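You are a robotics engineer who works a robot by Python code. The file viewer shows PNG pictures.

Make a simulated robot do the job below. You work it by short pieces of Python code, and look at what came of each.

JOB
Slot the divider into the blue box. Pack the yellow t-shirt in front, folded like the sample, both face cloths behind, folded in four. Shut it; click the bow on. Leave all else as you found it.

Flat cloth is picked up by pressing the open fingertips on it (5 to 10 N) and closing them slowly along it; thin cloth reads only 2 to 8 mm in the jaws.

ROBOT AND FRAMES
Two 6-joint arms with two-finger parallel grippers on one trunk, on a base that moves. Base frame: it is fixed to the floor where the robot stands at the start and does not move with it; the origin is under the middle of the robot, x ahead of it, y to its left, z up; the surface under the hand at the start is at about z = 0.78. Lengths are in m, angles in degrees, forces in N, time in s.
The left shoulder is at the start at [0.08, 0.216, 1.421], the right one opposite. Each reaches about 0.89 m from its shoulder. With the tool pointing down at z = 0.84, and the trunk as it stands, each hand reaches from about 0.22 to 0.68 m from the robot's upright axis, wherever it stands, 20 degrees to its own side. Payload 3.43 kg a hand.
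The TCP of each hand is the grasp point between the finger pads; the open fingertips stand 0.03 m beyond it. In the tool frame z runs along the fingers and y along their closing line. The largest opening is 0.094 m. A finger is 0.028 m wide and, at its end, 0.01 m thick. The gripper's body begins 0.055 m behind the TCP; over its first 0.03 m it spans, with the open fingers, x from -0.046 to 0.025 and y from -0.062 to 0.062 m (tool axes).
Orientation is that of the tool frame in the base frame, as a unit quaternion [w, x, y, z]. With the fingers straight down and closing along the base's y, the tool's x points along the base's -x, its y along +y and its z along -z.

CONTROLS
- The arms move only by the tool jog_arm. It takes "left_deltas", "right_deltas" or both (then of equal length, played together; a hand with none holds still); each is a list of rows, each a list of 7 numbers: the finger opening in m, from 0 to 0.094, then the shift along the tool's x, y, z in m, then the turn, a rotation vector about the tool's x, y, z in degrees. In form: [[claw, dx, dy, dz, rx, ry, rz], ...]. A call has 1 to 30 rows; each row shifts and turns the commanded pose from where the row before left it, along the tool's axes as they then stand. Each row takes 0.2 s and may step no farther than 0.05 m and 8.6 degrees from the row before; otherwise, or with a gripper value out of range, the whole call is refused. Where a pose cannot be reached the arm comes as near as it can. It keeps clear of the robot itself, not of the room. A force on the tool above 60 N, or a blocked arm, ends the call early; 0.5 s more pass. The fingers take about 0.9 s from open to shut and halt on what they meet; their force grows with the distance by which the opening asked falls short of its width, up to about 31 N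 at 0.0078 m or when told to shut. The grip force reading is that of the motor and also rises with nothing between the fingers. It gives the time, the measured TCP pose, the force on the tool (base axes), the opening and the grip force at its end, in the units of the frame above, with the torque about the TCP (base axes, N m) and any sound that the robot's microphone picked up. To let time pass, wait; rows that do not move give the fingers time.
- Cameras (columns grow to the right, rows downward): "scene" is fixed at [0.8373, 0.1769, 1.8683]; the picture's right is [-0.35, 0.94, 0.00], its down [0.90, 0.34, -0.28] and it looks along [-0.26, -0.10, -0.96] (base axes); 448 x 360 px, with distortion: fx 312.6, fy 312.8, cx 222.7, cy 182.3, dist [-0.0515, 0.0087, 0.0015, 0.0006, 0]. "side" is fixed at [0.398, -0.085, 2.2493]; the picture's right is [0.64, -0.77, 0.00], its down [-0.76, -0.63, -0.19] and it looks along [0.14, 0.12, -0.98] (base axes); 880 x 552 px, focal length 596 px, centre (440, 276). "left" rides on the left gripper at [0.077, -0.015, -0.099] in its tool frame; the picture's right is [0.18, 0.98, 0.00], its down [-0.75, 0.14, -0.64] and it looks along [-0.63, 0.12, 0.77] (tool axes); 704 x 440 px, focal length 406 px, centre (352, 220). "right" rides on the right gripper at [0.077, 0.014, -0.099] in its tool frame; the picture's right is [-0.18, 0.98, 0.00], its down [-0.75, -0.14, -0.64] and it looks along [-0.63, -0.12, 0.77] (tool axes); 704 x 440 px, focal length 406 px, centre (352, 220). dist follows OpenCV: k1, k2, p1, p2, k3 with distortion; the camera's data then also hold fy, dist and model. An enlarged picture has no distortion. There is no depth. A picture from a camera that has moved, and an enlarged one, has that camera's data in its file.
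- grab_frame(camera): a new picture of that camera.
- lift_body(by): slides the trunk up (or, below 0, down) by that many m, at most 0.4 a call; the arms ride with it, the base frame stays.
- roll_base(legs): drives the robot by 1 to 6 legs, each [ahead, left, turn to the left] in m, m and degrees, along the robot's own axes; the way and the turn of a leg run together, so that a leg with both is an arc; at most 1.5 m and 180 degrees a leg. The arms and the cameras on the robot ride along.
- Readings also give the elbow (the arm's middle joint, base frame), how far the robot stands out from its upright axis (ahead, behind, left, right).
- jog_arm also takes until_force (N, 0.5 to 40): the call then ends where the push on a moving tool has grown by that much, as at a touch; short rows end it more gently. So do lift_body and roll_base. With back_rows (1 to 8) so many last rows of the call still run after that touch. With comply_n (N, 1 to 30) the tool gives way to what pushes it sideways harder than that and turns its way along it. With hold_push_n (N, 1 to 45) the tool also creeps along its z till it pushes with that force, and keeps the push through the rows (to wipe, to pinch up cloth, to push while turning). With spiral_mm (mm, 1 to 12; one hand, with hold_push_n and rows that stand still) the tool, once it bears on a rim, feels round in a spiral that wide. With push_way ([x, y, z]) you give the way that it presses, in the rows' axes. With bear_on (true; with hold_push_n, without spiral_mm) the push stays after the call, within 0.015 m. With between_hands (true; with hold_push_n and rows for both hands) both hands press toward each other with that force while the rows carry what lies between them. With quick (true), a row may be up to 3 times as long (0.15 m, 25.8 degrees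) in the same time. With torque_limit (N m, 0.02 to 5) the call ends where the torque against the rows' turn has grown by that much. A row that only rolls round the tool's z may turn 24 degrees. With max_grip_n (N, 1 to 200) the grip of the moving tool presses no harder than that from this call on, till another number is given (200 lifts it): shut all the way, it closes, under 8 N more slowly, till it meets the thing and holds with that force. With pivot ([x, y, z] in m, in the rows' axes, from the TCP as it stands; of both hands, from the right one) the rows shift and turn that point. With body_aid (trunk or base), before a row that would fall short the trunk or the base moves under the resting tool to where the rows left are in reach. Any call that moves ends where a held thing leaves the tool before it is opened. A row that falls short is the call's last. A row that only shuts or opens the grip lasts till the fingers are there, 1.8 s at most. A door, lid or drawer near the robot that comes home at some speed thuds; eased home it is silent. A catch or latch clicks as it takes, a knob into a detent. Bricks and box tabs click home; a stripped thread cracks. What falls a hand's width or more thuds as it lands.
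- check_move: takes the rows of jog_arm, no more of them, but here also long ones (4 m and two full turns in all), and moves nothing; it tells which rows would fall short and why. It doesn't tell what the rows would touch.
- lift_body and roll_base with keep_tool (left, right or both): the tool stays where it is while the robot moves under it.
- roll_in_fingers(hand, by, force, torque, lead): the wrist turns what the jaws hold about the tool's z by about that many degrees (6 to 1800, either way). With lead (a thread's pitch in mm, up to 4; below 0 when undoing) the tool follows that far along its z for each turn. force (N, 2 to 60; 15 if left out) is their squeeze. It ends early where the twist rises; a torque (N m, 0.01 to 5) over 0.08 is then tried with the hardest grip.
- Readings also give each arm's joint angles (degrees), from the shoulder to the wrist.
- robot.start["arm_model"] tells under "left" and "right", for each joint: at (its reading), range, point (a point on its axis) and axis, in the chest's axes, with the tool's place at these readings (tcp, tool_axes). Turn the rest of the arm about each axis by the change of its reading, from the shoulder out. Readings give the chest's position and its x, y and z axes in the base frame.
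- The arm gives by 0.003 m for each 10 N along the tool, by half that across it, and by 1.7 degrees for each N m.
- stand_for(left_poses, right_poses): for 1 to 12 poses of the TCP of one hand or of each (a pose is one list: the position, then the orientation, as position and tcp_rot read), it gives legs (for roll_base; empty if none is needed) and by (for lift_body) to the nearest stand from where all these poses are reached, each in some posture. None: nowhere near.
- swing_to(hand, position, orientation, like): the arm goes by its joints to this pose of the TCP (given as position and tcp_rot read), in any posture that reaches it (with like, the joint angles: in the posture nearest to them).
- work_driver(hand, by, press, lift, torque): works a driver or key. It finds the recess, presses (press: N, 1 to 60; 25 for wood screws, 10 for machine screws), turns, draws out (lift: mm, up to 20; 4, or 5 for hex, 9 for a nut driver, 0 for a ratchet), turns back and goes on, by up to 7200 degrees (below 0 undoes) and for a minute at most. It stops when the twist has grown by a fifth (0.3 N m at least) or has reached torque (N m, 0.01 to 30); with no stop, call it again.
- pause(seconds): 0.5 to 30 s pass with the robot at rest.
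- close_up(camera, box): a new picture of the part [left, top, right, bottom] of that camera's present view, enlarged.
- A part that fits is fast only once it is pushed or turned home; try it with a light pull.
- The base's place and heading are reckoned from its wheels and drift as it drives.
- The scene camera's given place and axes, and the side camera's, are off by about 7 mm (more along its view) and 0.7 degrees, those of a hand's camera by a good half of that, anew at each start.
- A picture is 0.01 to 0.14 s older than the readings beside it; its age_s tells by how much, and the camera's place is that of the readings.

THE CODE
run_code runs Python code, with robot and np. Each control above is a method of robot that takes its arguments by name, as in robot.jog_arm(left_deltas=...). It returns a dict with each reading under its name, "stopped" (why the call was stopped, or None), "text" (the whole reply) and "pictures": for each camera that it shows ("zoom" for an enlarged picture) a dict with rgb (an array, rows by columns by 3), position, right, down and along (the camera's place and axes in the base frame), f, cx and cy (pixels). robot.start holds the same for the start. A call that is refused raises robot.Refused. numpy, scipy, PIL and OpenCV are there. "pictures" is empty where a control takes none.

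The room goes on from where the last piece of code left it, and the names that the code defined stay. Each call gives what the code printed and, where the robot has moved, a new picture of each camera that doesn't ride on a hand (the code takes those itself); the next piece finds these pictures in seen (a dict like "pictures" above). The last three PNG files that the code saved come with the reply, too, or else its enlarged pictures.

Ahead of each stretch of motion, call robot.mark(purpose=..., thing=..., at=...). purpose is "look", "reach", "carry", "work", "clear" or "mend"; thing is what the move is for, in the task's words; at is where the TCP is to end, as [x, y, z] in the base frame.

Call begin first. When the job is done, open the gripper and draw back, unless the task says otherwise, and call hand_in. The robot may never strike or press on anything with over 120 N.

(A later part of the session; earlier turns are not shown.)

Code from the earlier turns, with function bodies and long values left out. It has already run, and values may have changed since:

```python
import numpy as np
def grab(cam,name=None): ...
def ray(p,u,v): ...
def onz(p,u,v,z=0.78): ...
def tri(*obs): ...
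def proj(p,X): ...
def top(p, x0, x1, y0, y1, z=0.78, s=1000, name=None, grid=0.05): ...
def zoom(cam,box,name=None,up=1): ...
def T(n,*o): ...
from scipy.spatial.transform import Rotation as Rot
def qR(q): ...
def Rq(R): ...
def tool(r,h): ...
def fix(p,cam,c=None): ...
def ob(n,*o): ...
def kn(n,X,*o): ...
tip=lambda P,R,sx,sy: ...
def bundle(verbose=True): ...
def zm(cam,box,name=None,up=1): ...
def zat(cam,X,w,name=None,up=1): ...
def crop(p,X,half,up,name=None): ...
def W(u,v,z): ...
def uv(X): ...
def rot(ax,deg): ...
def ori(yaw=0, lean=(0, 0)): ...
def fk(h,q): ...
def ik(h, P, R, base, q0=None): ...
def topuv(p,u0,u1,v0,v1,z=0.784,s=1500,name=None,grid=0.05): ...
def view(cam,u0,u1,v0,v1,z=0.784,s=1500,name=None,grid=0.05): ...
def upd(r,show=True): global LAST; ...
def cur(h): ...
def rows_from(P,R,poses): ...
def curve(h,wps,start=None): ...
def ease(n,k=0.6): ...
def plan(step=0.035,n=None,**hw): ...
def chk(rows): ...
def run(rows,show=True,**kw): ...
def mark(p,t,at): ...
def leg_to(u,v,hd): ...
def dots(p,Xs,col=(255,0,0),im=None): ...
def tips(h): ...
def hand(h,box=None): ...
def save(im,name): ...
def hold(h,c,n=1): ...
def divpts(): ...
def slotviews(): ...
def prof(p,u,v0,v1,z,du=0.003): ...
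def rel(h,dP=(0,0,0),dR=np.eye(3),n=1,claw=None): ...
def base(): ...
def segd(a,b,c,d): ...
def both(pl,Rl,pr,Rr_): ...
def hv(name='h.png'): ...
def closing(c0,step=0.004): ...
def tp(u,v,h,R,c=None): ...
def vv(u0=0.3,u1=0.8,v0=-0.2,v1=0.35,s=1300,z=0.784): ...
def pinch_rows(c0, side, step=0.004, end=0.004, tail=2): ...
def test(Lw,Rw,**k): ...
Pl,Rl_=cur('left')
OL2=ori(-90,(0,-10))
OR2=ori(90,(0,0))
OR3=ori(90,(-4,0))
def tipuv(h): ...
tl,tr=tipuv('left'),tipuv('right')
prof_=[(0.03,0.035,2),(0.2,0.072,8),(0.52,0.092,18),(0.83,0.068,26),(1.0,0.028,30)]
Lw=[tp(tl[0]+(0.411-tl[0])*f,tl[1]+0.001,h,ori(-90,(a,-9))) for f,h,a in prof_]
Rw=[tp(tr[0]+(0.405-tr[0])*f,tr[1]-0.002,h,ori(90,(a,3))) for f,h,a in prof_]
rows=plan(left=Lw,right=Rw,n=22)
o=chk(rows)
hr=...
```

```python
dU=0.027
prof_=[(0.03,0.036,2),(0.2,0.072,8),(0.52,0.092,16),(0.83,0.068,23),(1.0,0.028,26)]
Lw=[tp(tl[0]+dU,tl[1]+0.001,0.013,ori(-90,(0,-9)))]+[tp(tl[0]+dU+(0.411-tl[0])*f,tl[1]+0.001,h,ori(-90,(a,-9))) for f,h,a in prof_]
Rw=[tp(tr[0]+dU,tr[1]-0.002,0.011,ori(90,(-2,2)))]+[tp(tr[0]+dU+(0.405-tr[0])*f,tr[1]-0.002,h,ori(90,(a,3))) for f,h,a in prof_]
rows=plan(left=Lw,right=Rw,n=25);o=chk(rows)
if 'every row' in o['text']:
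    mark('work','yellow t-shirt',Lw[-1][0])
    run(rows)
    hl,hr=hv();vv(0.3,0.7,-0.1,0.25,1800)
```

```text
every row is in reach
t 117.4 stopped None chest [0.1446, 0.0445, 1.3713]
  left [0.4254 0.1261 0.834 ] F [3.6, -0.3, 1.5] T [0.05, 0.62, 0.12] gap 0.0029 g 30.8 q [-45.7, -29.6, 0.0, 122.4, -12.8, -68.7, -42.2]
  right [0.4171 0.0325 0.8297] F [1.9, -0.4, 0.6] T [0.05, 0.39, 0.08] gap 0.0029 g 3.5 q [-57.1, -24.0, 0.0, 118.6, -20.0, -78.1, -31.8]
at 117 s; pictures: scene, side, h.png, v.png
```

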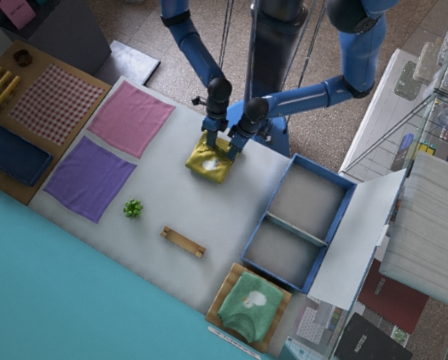

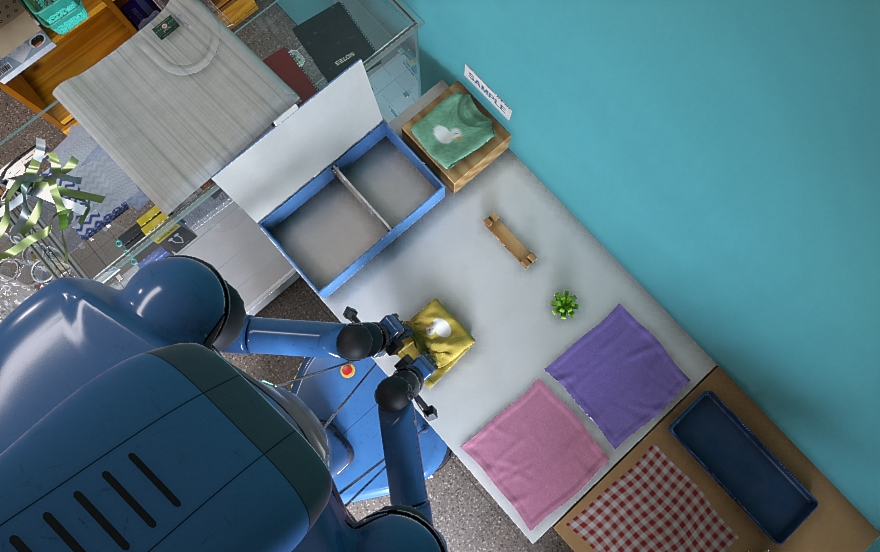

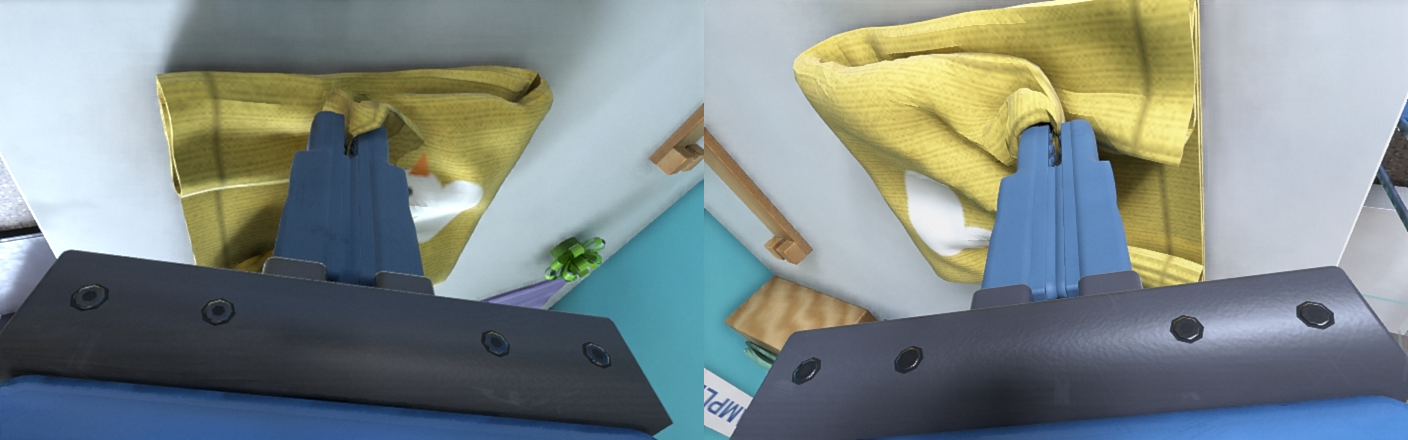

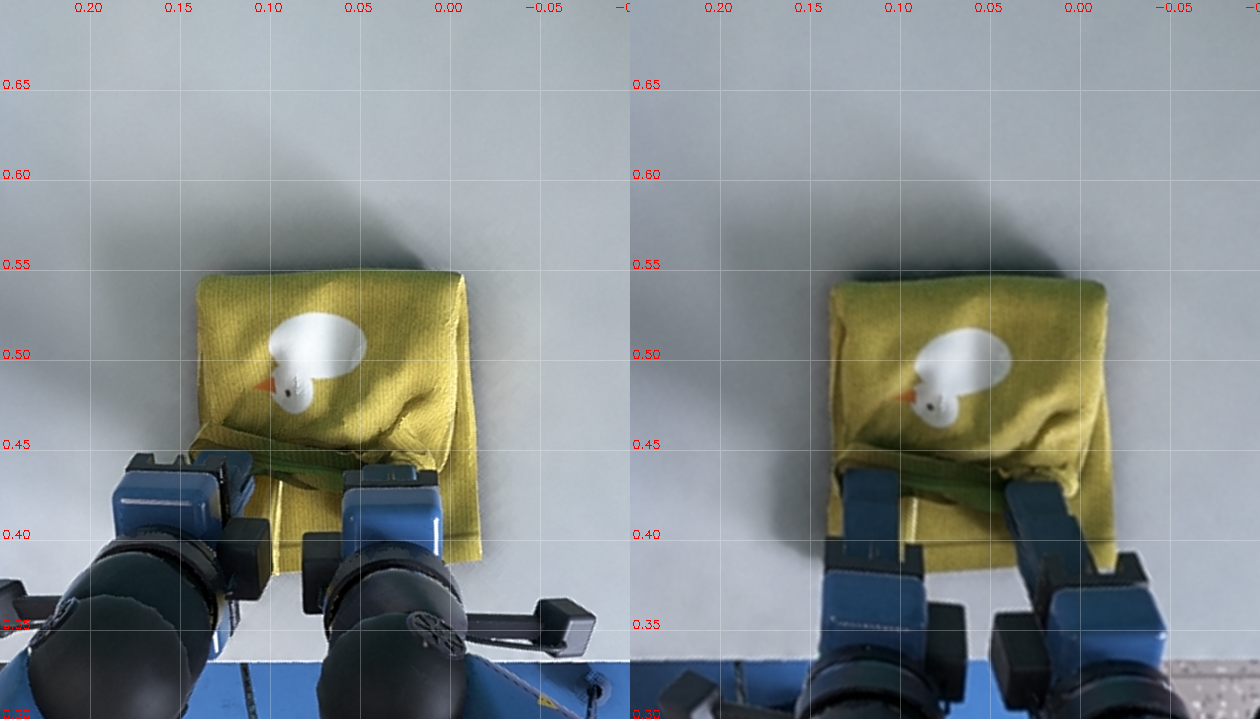

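```python
tl,tr=tipuv('left'),tipuv('right');print(tl,tr)
Lw=[tp(0.417,0.118,0.026,ori(-90,(20,-9)))];Rw=[tp(0.415,0.025,0.026,ori(90,(20,3)))]
rows=plan(left=Lw,right=Rw,n=5);o=chk(rows)
run(rows)
hv('h0.png')
run({'left':hold('left',0.018,1),'right':hold('right',0.018,1)})
hl,hr=hv();vv(0.3,0.7,-0.1,0.25,1800)
```

```text
[0.4383 0.1217 0.8073] [0.4302 0.0341 0.8027]
every row is in reach
t 118.6 stopped None chest [0.1445, 0.0445, 1.3713]
  left [0.407  0.1223 0.8345] F [3.8, 0.4, 2.8] T [-0.02, 0.65, -0.13] gap 0.0029 g 30.9 q [-46.2, -29.6, 0.0, 123.7, -8.4, -73.3, -42.9]
  right [0.4051 0.0238 0.8348] F [1.5, -0.1, -0.2] T [0.1, 0.24, 0.16] gap 0.0029 g 3.2 q [-54.1, -24.5, 0.0, 121.4, -14.3, -82.5, -36.0]
t 119.4 stopped None chest [0.1444, 0.0445, 1.3713]
  left [0.4067 0.1229 0.8341] F [4.0, 1.7, 1.9] T [-0.04, 0.63, 0.0] gap 0.018 g 0.1 q [-46.1, -29.5, 0.0, 123.7, -8.4, -73.7, -43.0]
  right [0.4047 0.0229 0.8344] F [0.7, -1.0, 0.0] T [0.08, 0.2, 0.14] gap 0.0176 g 0.0 q [-54.0, -24.7, 0.0, 121.4, -14.2, -82.4, -36.1]
at 119 s; pictures: scene, side, h0.png, h.png, v.png
```

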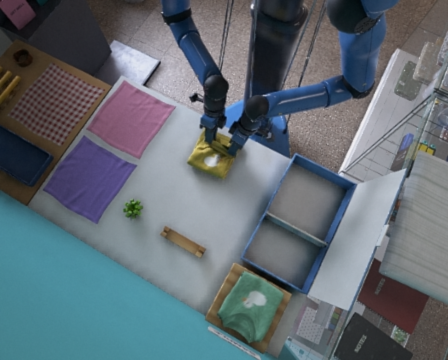

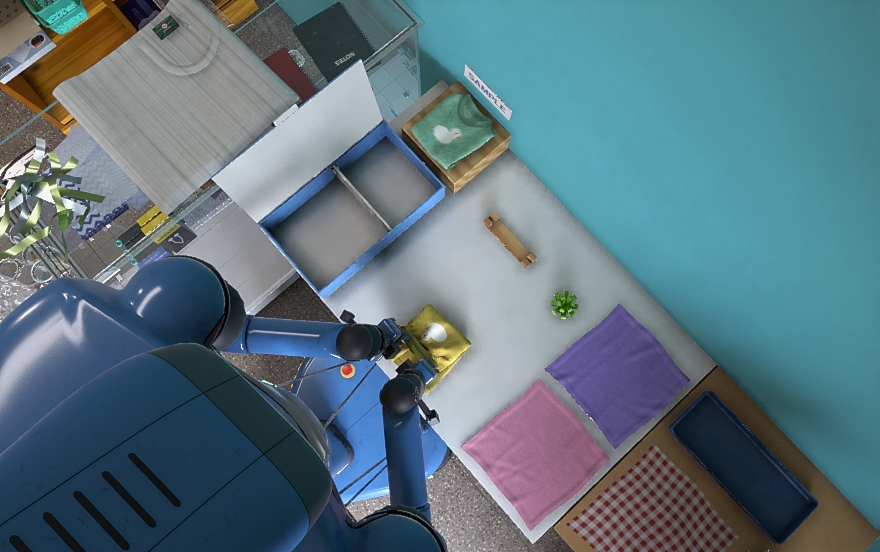

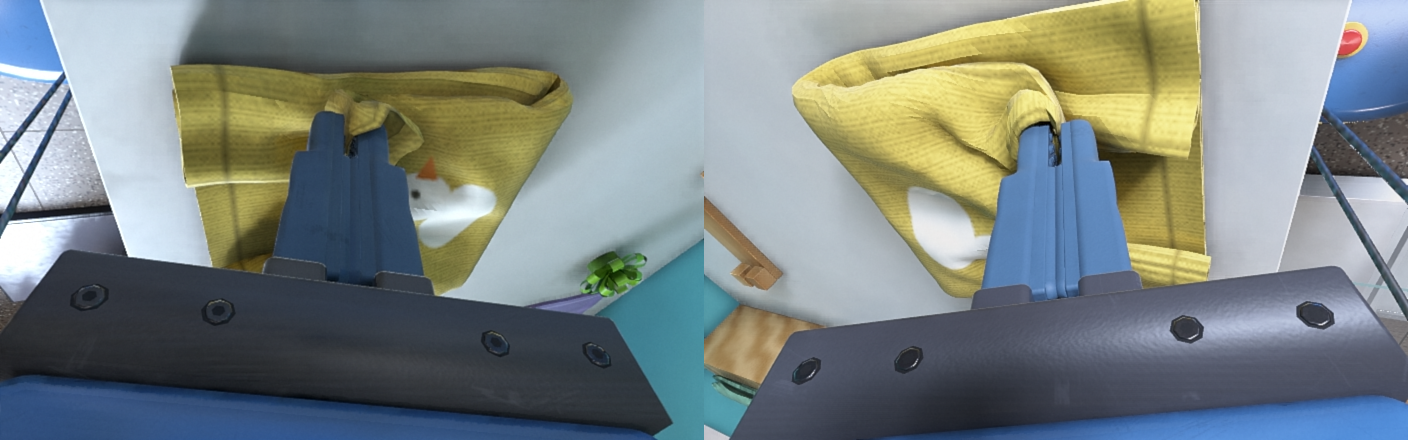

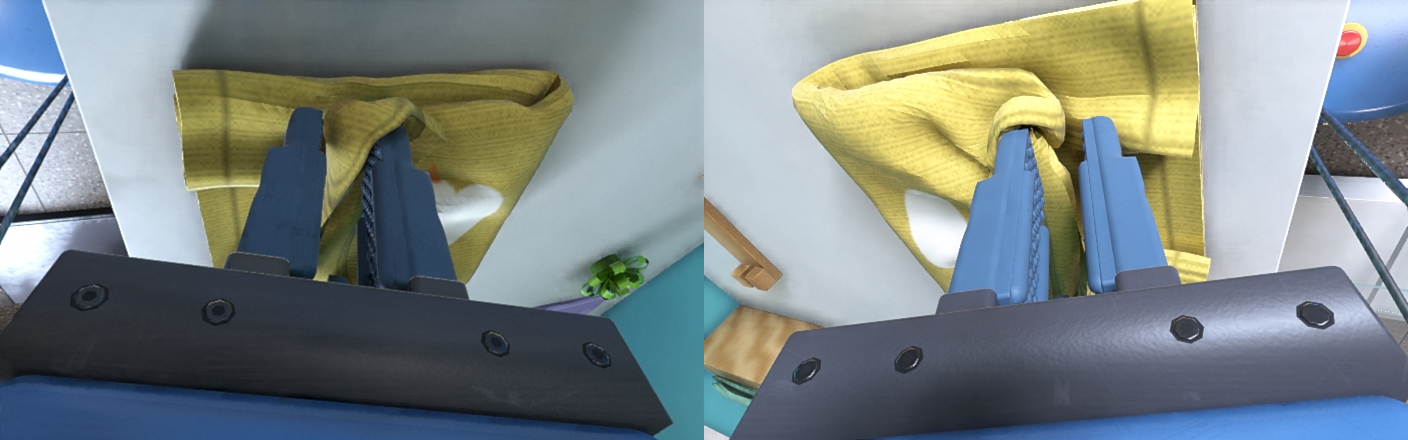

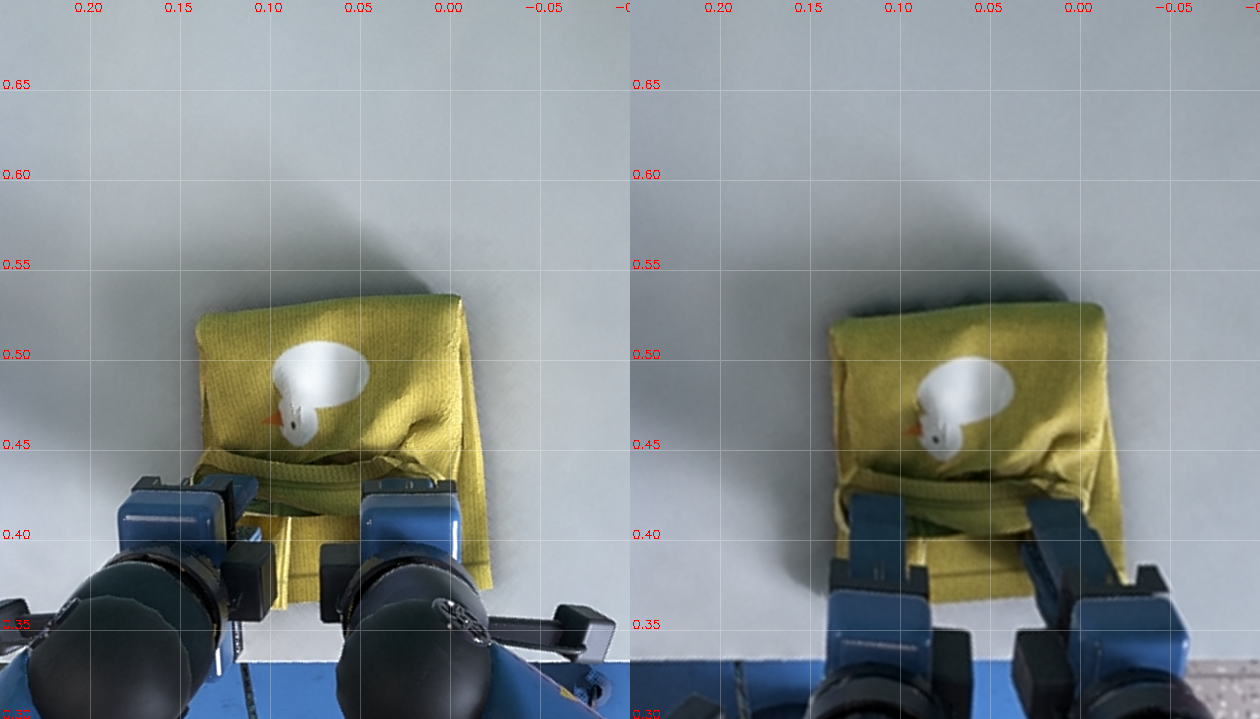

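```python
mark('clear','yellow t-shirt',W(0.39,0.125,0.88))
Lw=[tp(0.404,0.119,0.031,ori(-90,(16,-8)),0.018),tp(0.388,0.120,0.043,ori(-90,(9,-6)),0.022),tp(0.385,0.124,0.065,ori(-90,(4,-4)),0.03)]
Rw=[tp(0.402,0.024,0.031,ori(90,(16,3)),0.018),tp(0.386,0.022,0.043,ori(90,(9,3)),0.022),tp(0.385,0.014,0.065,ori(90,(4,3)),0.03)]
rows=plan(left=Lw,right=Rw,n=7);o=chk(rows);run(rows)
hl,hr=hv();vv(0.3,0.7,-0.1,0.25,1800)
```

```text
every row is in reach
t 121.6 stopped None chest [0.1446, 0.0445, 1.3713]
  left [0.3831 0.1261 0.8749] F [3.3, 0.5, -0.3] T [-0.03, 0.34, -0.08] gap 0.031 g 0.0 q [-42.4, -23.2, 0.0, 129.8, 0.2, -100.9, -47.2]
  right [0.3831 0.0126 0.8745] F [0.2, -0.4, -2.3] T [0.06, 0.07, 0.18] gap 0.0306 g 0.1 q [-45.4, -21.6, 0.0, 128.7, -1.0, -101.9, -44.8]
at 122 s; pictures: scene, side, h.png, v.png
```

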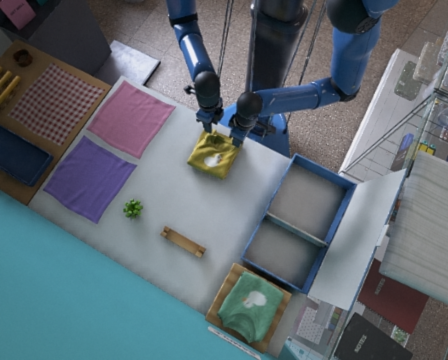

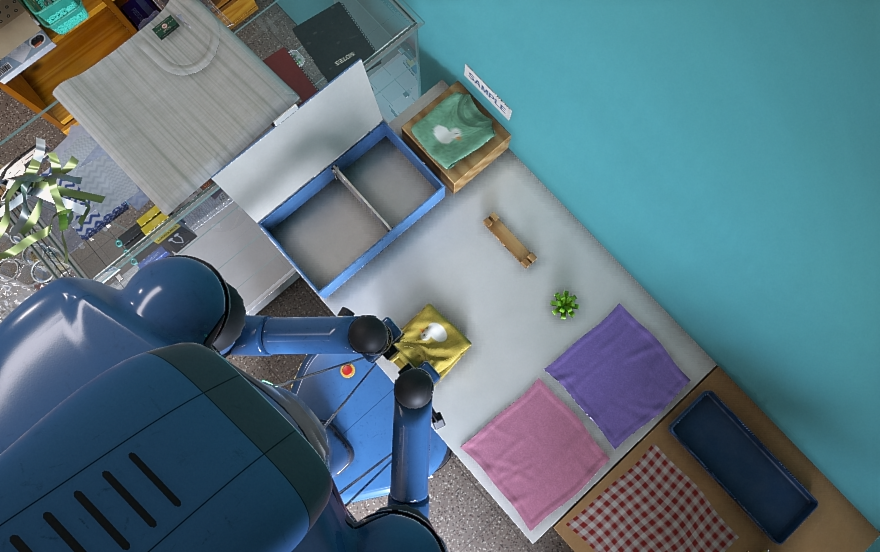

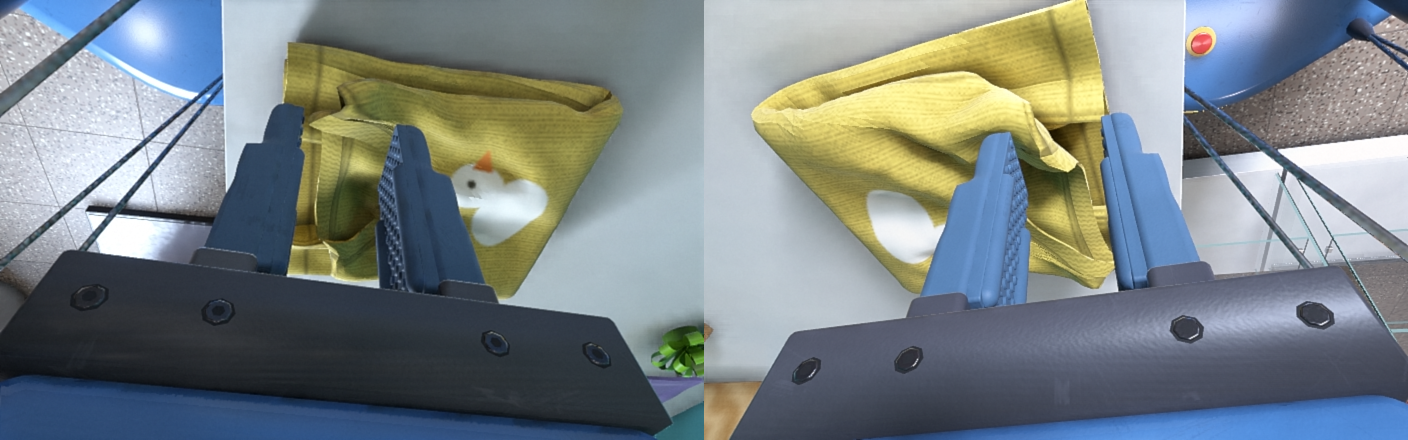

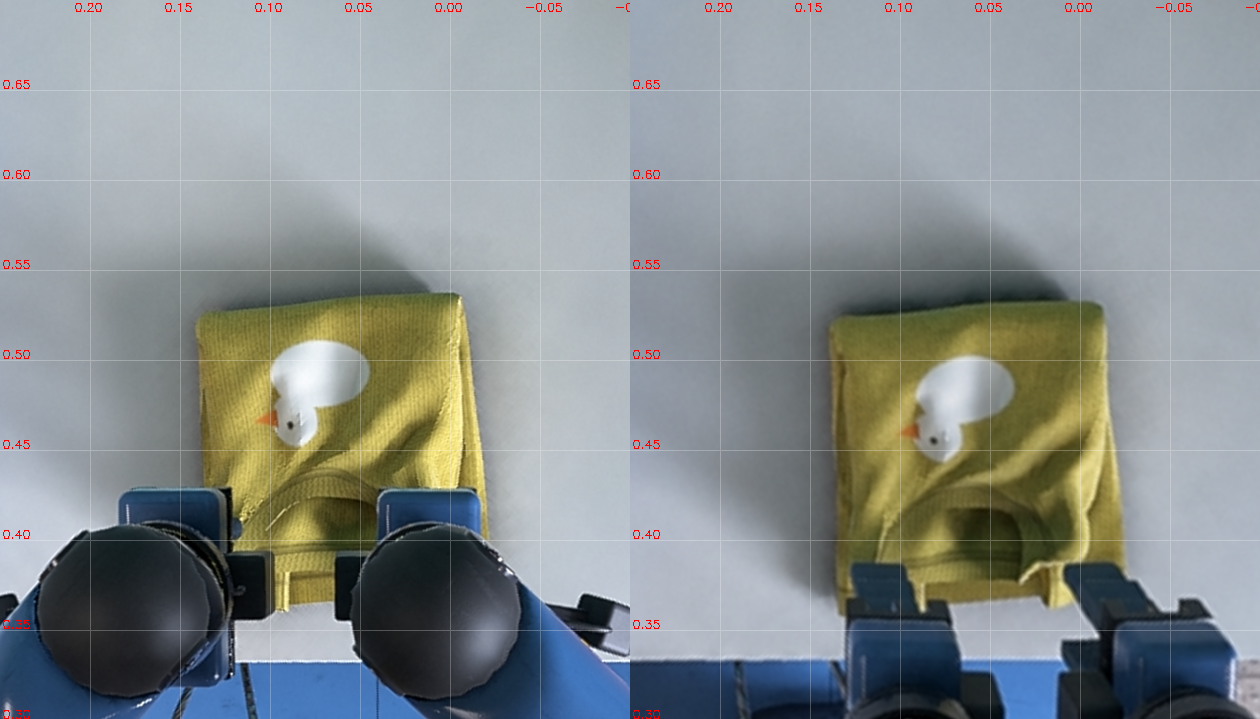

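```python
OL=ori(-90,(3,-2));OR=ori(90,(3,2))
Lw=[tp(0.418,0.119,0.045,OL,0.048),tp(0.422,0.118,0.02,OL,0.048)]
Rw=[tp(0.422,0.016,0.045,OR,0.048),tp(0.426,0.017,0.02,OR,0.048)]
rows=plan(left=Lw,right=Rw,n=6);chk(rows)
mark('reach','yellow t-shirt',tp(0.422,0.118,0.01,OL)[0])
run(rows,show=False)
run({'left':hold('left',0.048,7),'right':hold('right',0.048,7)},hold_push_n=11)
hl,hr=hv();
```

```text
every row is in reach
t 125.3 stopped None chest [0.1435, 0.0447, 1.3714]
  left [0.4205 0.1183 0.8188] F [2.4, 1.2, 9.6] T [0.18, 0.46, 0.13] gap 0.0475 g 0.0 q [-38.4, -17.2, 0.0, 115.5, -0.2, -94.6, -51.8]
  right [0.4245 0.0171 0.8185] F [0.0, -2.6, 8.1] T [0.08, 0.0, 0.04] gap 0.0482 g 0.0 q [-39.0, -15.9, 0.0, 114.3, -0.2, -95.1, -50.9]
at 125 s; pictures: scene, side, h.png
```

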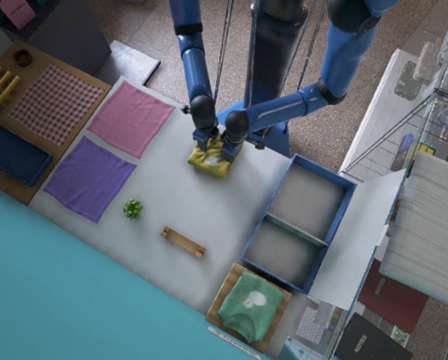

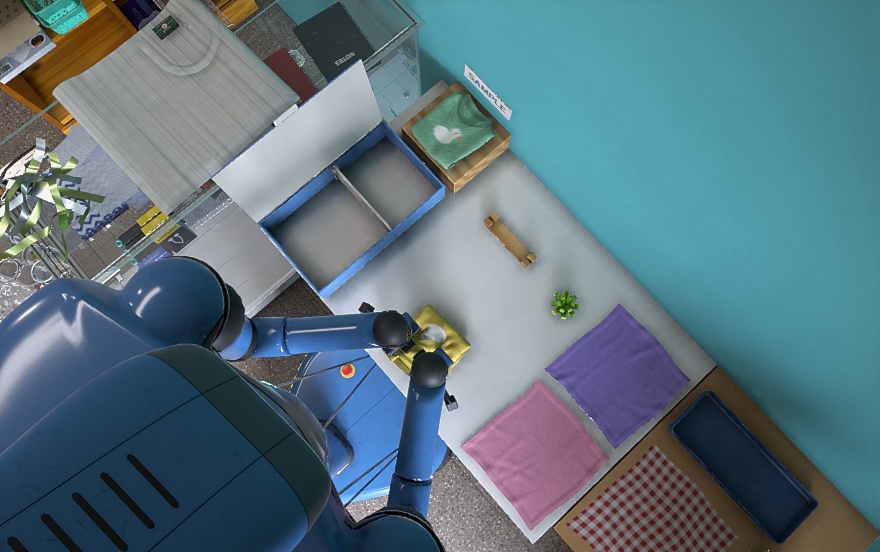

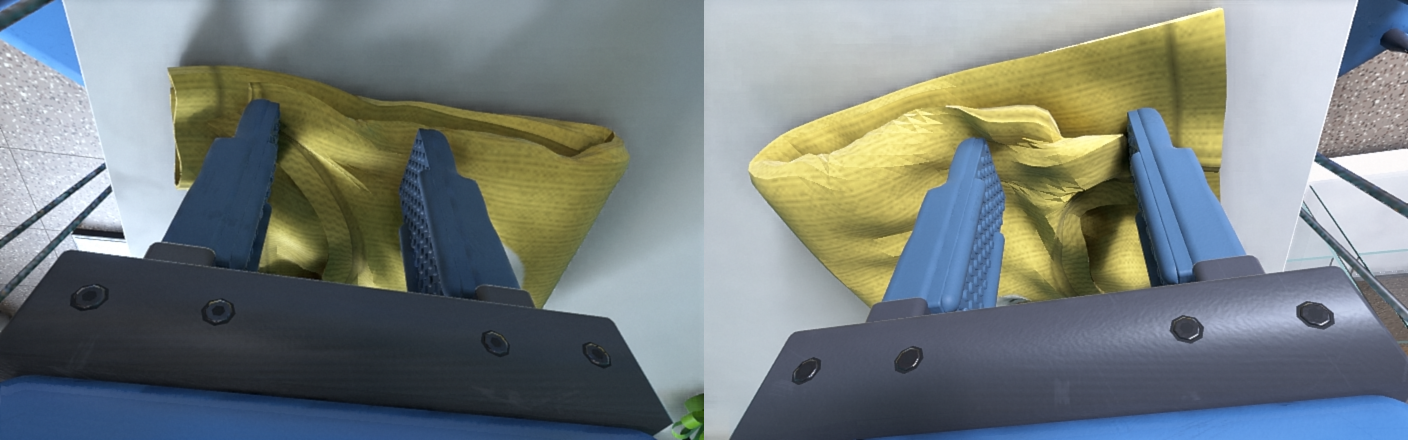

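```python
mark('work','yellow t-shirt',tp(0.432,0.118,0.009,OL)[0])
run({'left':pinch_rows(0.048,0.48,step=0.0039,tail=2),'right':pinch_rows(0.048,-0.48,step=0.0039,tail=2)},hold_push_n=11)
hl,hr=hv();vv(0.3,0.7,-0.1,0.25,1800)
```

```text
t 128.2 stopped None chest [0.1421, 0.0447, 1.3713]
  left [0.4304 0.1175 0.8188] F [-0.6, 0.4, 11.1] T [-0.15, 0.5, -0.06] gap 0.0072 g 18.9 q [-36.9, -15.9, 0.0, 114.4, 0.1, -94.6, -53.1]
  right [0.4342 0.0172 0.8181] F [-3.5, -1.6, 11.1] T [0.13, -0.19, 0.07] gap 0.0079 g 18.9 q [-37.5, -14.6, 0.0, 113.2, 0.1, -94.9, -52.5]
at 128 s; pictures: scene, side, h.png, v.png
```

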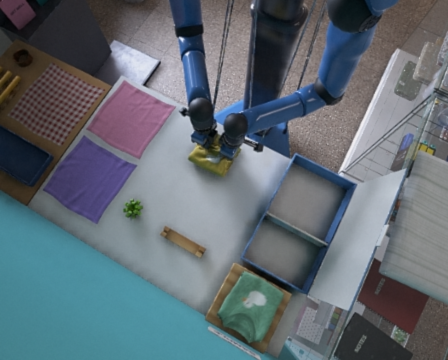

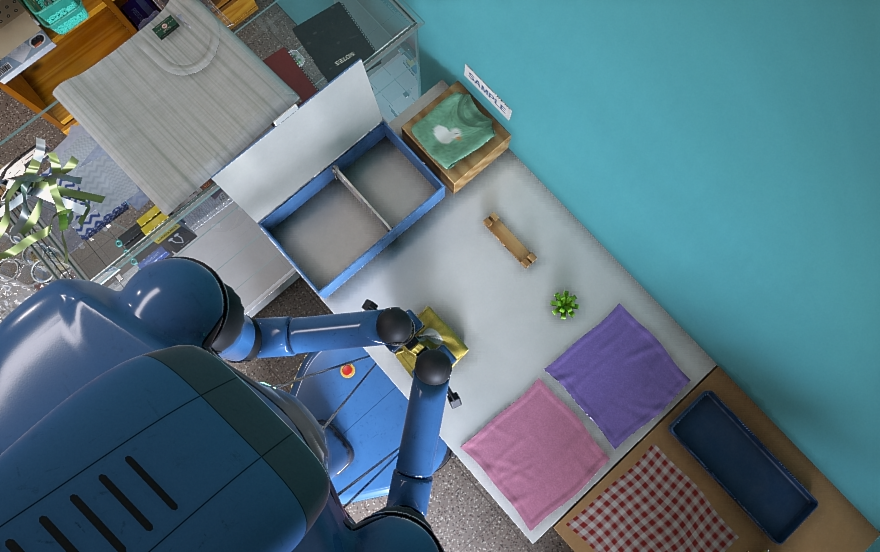

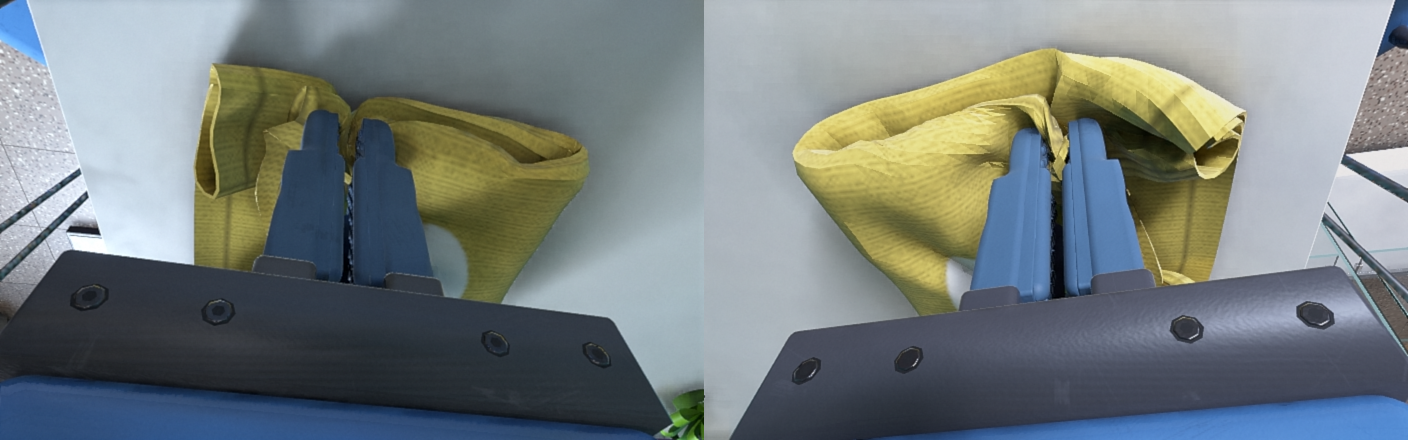

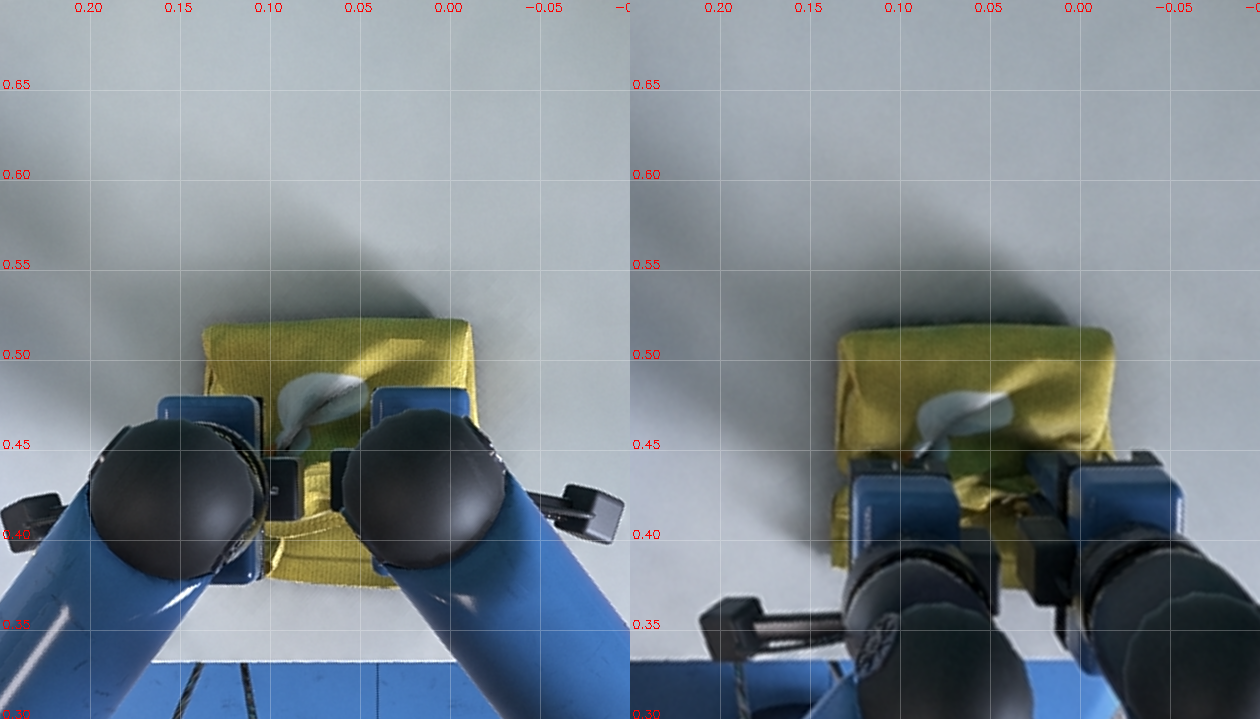

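```python
mark('carry','yellow t-shirt',W(0.42,0.475,0.83))
upd(robot.lift_body(by=0.045))
hl,hr=hv();vv(0.3,0.7,-0.1,0.25,1800)
```

```text
t 129.4 stopped None chest [0.1451, 0.0445, 1.4159]
  left [0.4321 0.1185 0.859 ] F [1.2, 0.5, -0.1] T [-0.03, 0.14, -0.13] gap 0.0065 g 18.6 q [-36.9, -15.9, 0.0, 113.7, -0.1, -94.1, -53.2]
  right [0.4353 0.0168 0.8582] F [1.2, -1.2, -1.2] T [0.13, 0.21, 0.07] gap 0.0072 g 16.7 q [-37.5, -14.6, 0.0, 112.5, 0.1, -94.5, -52.5]
at 130 s; pictures: scene, side, h.png, v.png
```

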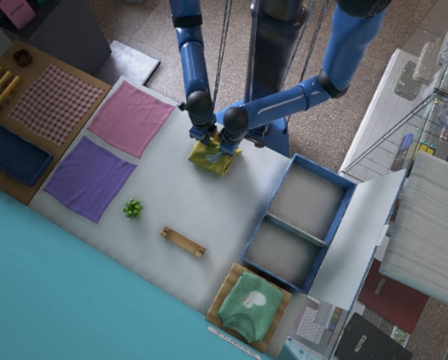

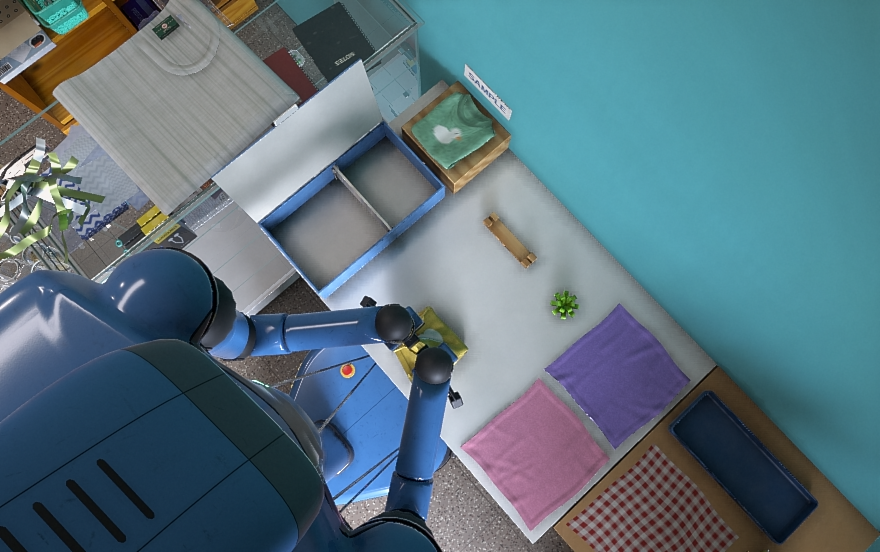

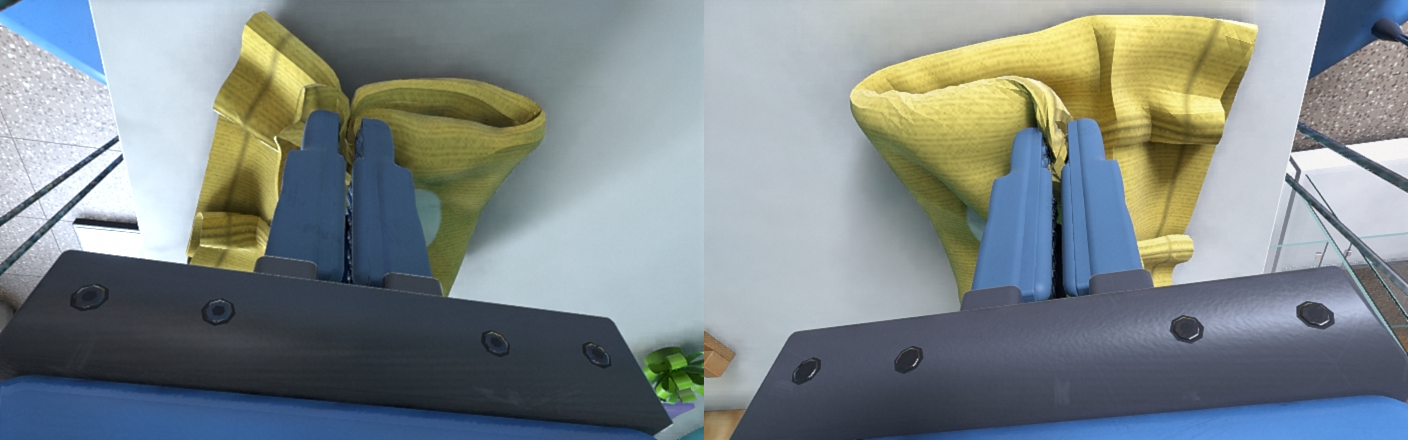

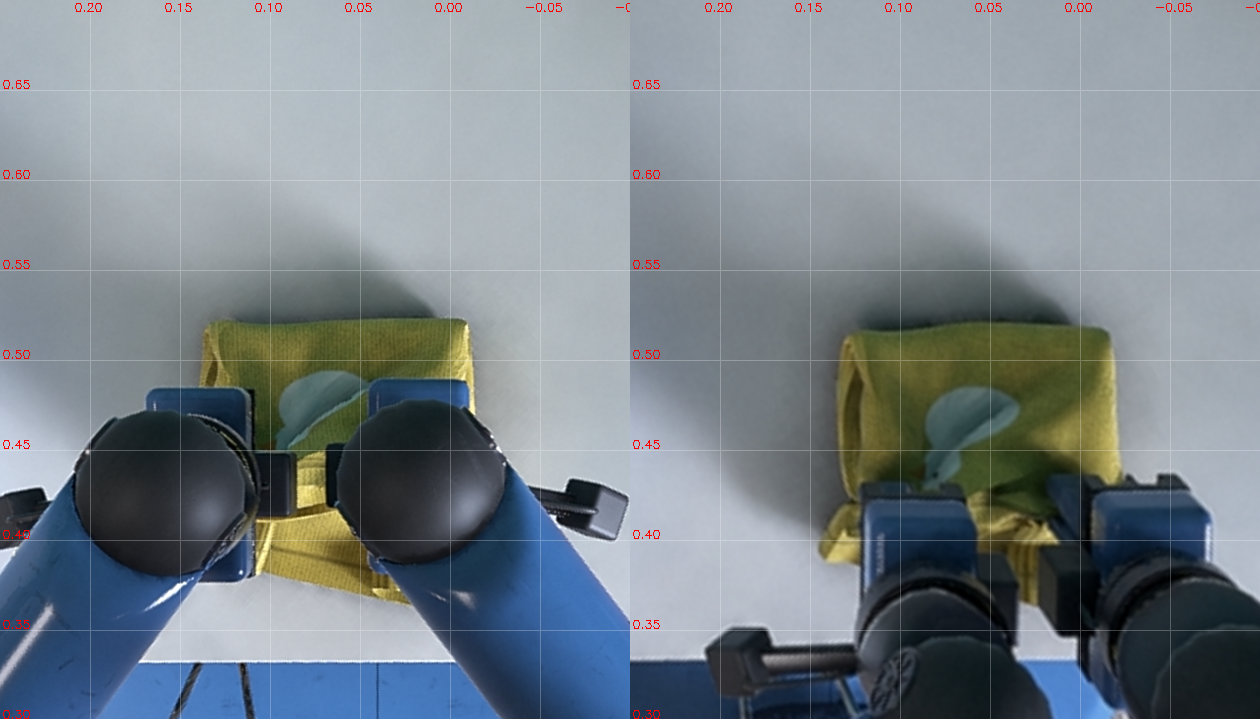

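```python
tl,tr=tipuv('left'),tipuv('right');print(tl,tr)
mark('mend','yellow t-shirt',tp(tr[0],tr[1],0.009,OR)[0])
OR6=ori(90,(6.5,2))
rows=plan(left=[tp(tl[0]+0.004,tl[1],0.0115,OL)],right=[tp(tr[0]+0.002,tr[1],0.0115,ori(90,(4,2)))],n=5);run(rows)
rows=plan(right=[tp(tr[0]-0.002,tr[1]-0.002,0.0125,OR6,0.056)],n=6);rows['right']+=hold('right',0.056,1);run(rows)
hv('h0.png')
run({'right':hold('right',0.056,6)},hold_push_n=12)
hl,hr=hv();vv(0.3,0.7,-0.1,0.25,1800)
```

```text
[0.4336 0.1174 0.8291] [0.4367 0.0179 0.8283]
t 130.9 stopped None chest [0.144, 0.0444, 1.4161]
  left [0.4355 0.118  0.8225] F [1.4, 2.2, 4.2] T [-0.29, 0.26, 0.07] gap 0.0065 g 18.1 q [-36.4, -15.2, 0.0, 106.5, -0.1, -87.6, -53.6]
  right [0.4362 0.0166 0.8222] F [0.2, -1.1, 4.1] T [-0.05, 0.17, 0.13] gap 0.0072 g 17.0 q [-38.1, -14.9, 0.0, 106.1, -0.9, -86.8, -52.1]
t 132.4 stopped None chest [0.1443, 0.0445, 1.416]
  left [0.4356 0.1181 0.8225] F [1.4, 2.0, 4.1] T [-0.29, 0.27, 0.07] gap 0.0065 g 18.3 q [-36.4, -15.2, 0.0, 106.6, -0.1, -87.6, -53.6]
  right [0.432  0.0153 0.8221] F [1.4, -0.3, 0.9] T [-0.1, 0.3, 0.11] gap 0.0558 g 0.0 q [-39.8, -16.4, 0.0, 107.3, -2.7, -84.9, -50.4]
t 133.8 stopped None chest [0.1436, 0.0445, 1.4161]
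  left [0.4353 0.1181 0.8224] F [1.6, 2.0, 4.1] T [-0.3, 0.26, 0.07] gap 0.0065 g 17.5 q [-36.4, -15.2, 0.0, 106.5, -0.1, -87.5, -53.6]
  right [0.4323 0.0157 0.8175] F [-0.1, -1.9, 11.9] T [-0.13, 0.43, 0.2] gap 0.0558 g 0.2 q [-39.6, -16.1, 0.0, 106.2, -2.6, -84.3, -50.6]
at 134 s; pictures: scene, side, h0.png, h.png, v.png
```

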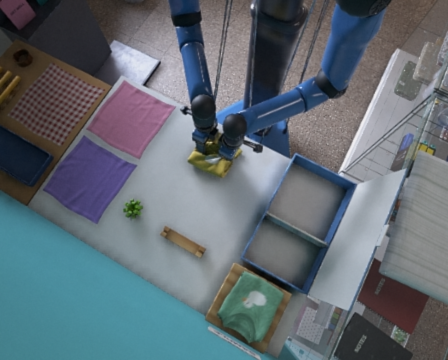

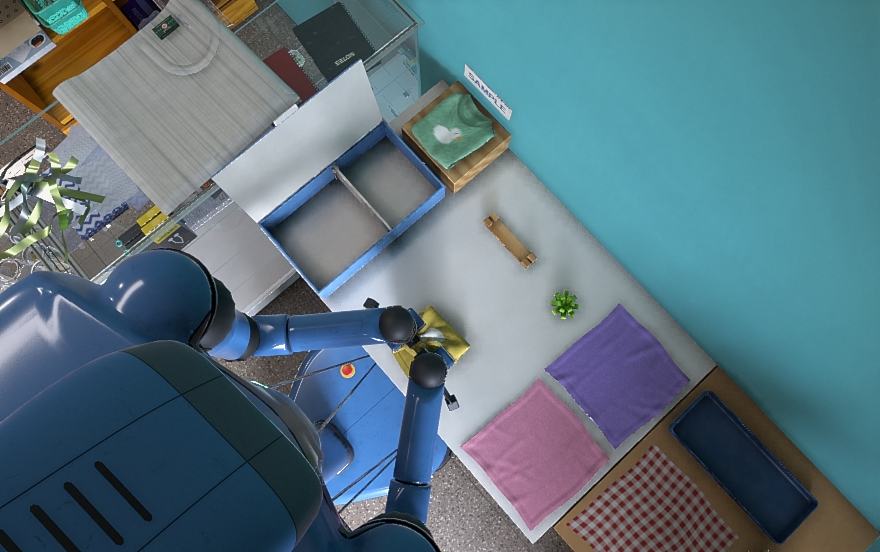

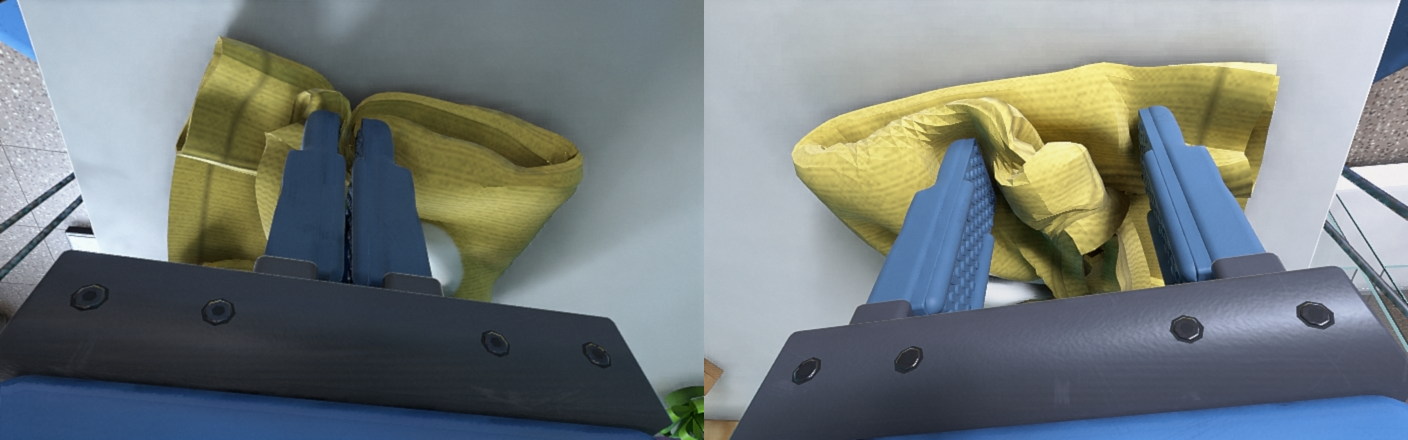

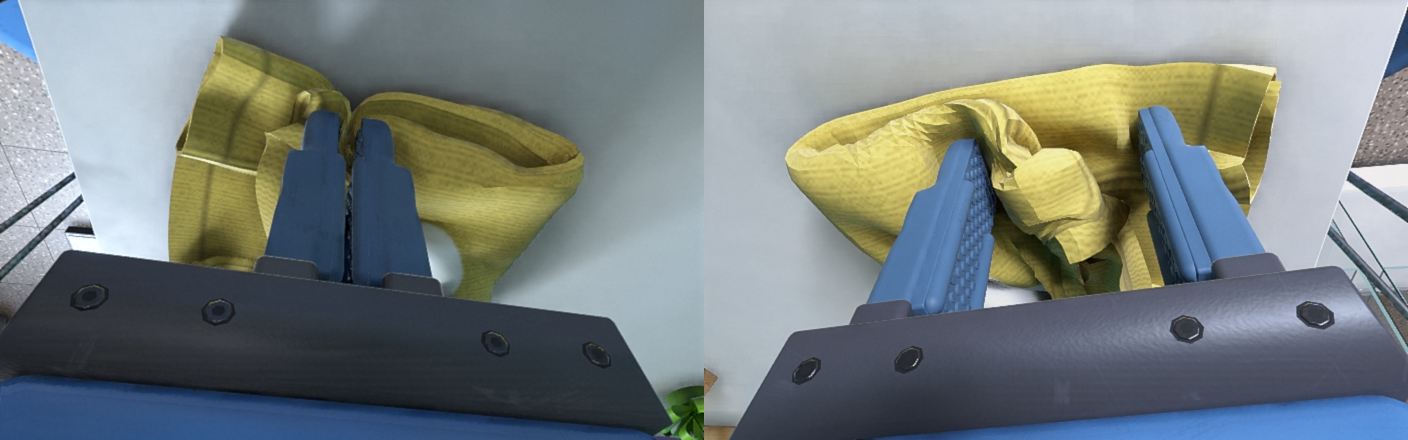

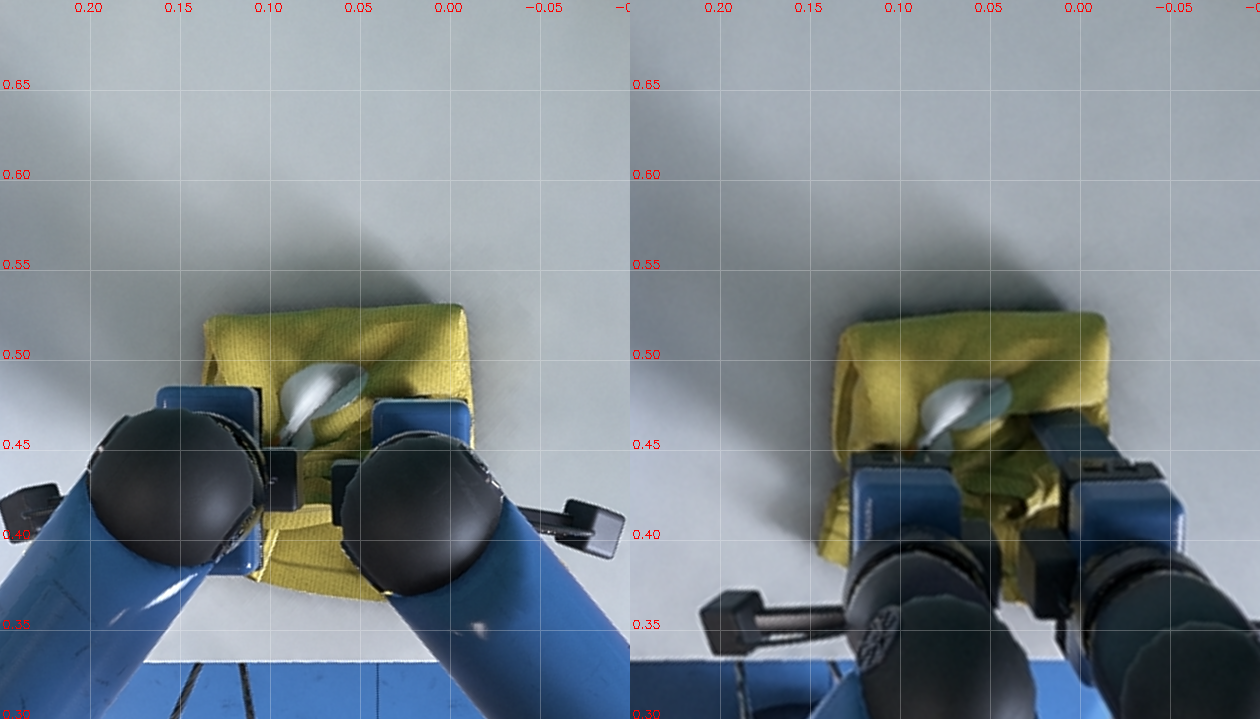

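```python
rows=pinch_rows(0.056,-0.3,step=0.0039,tail=2)
rv=np.degrees(Rot.from_matrix(OR6.T@ori(90,(11,2))).as_rotvec());n=len(rows)-2
for r_ in rows[:n]: r_[4:]=list(map(float,rv/n))
run({'right':rows},hold_push_n=12)
hl,hr=hv();vv(0.3,0.7,-0.1,0.25,1800)
```

```text
t 137.0 stopped None chest [0.1433, 0.0448, 1.416]
  left [0.4351 0.1181 0.8227] F [1.7, 1.9, 3.9] T [-0.31, 0.25, 0.08] gap 0.0065 g 17.9 q [-36.4, -15.2, 0.0, 106.5, -0.1, -87.6, -53.6]
  right [0.4401 0.0159 0.8172] F [-1.8, 0.1, 11.1] T [-0.03, 0.03, 0.03] gap 0.0112 g 30.8 q [-40.7, -17.3, 0.0, 106.6, -5.5, -79.4, -49.3]
at 137 s; pictures: scene, side, h.png, v.png
```

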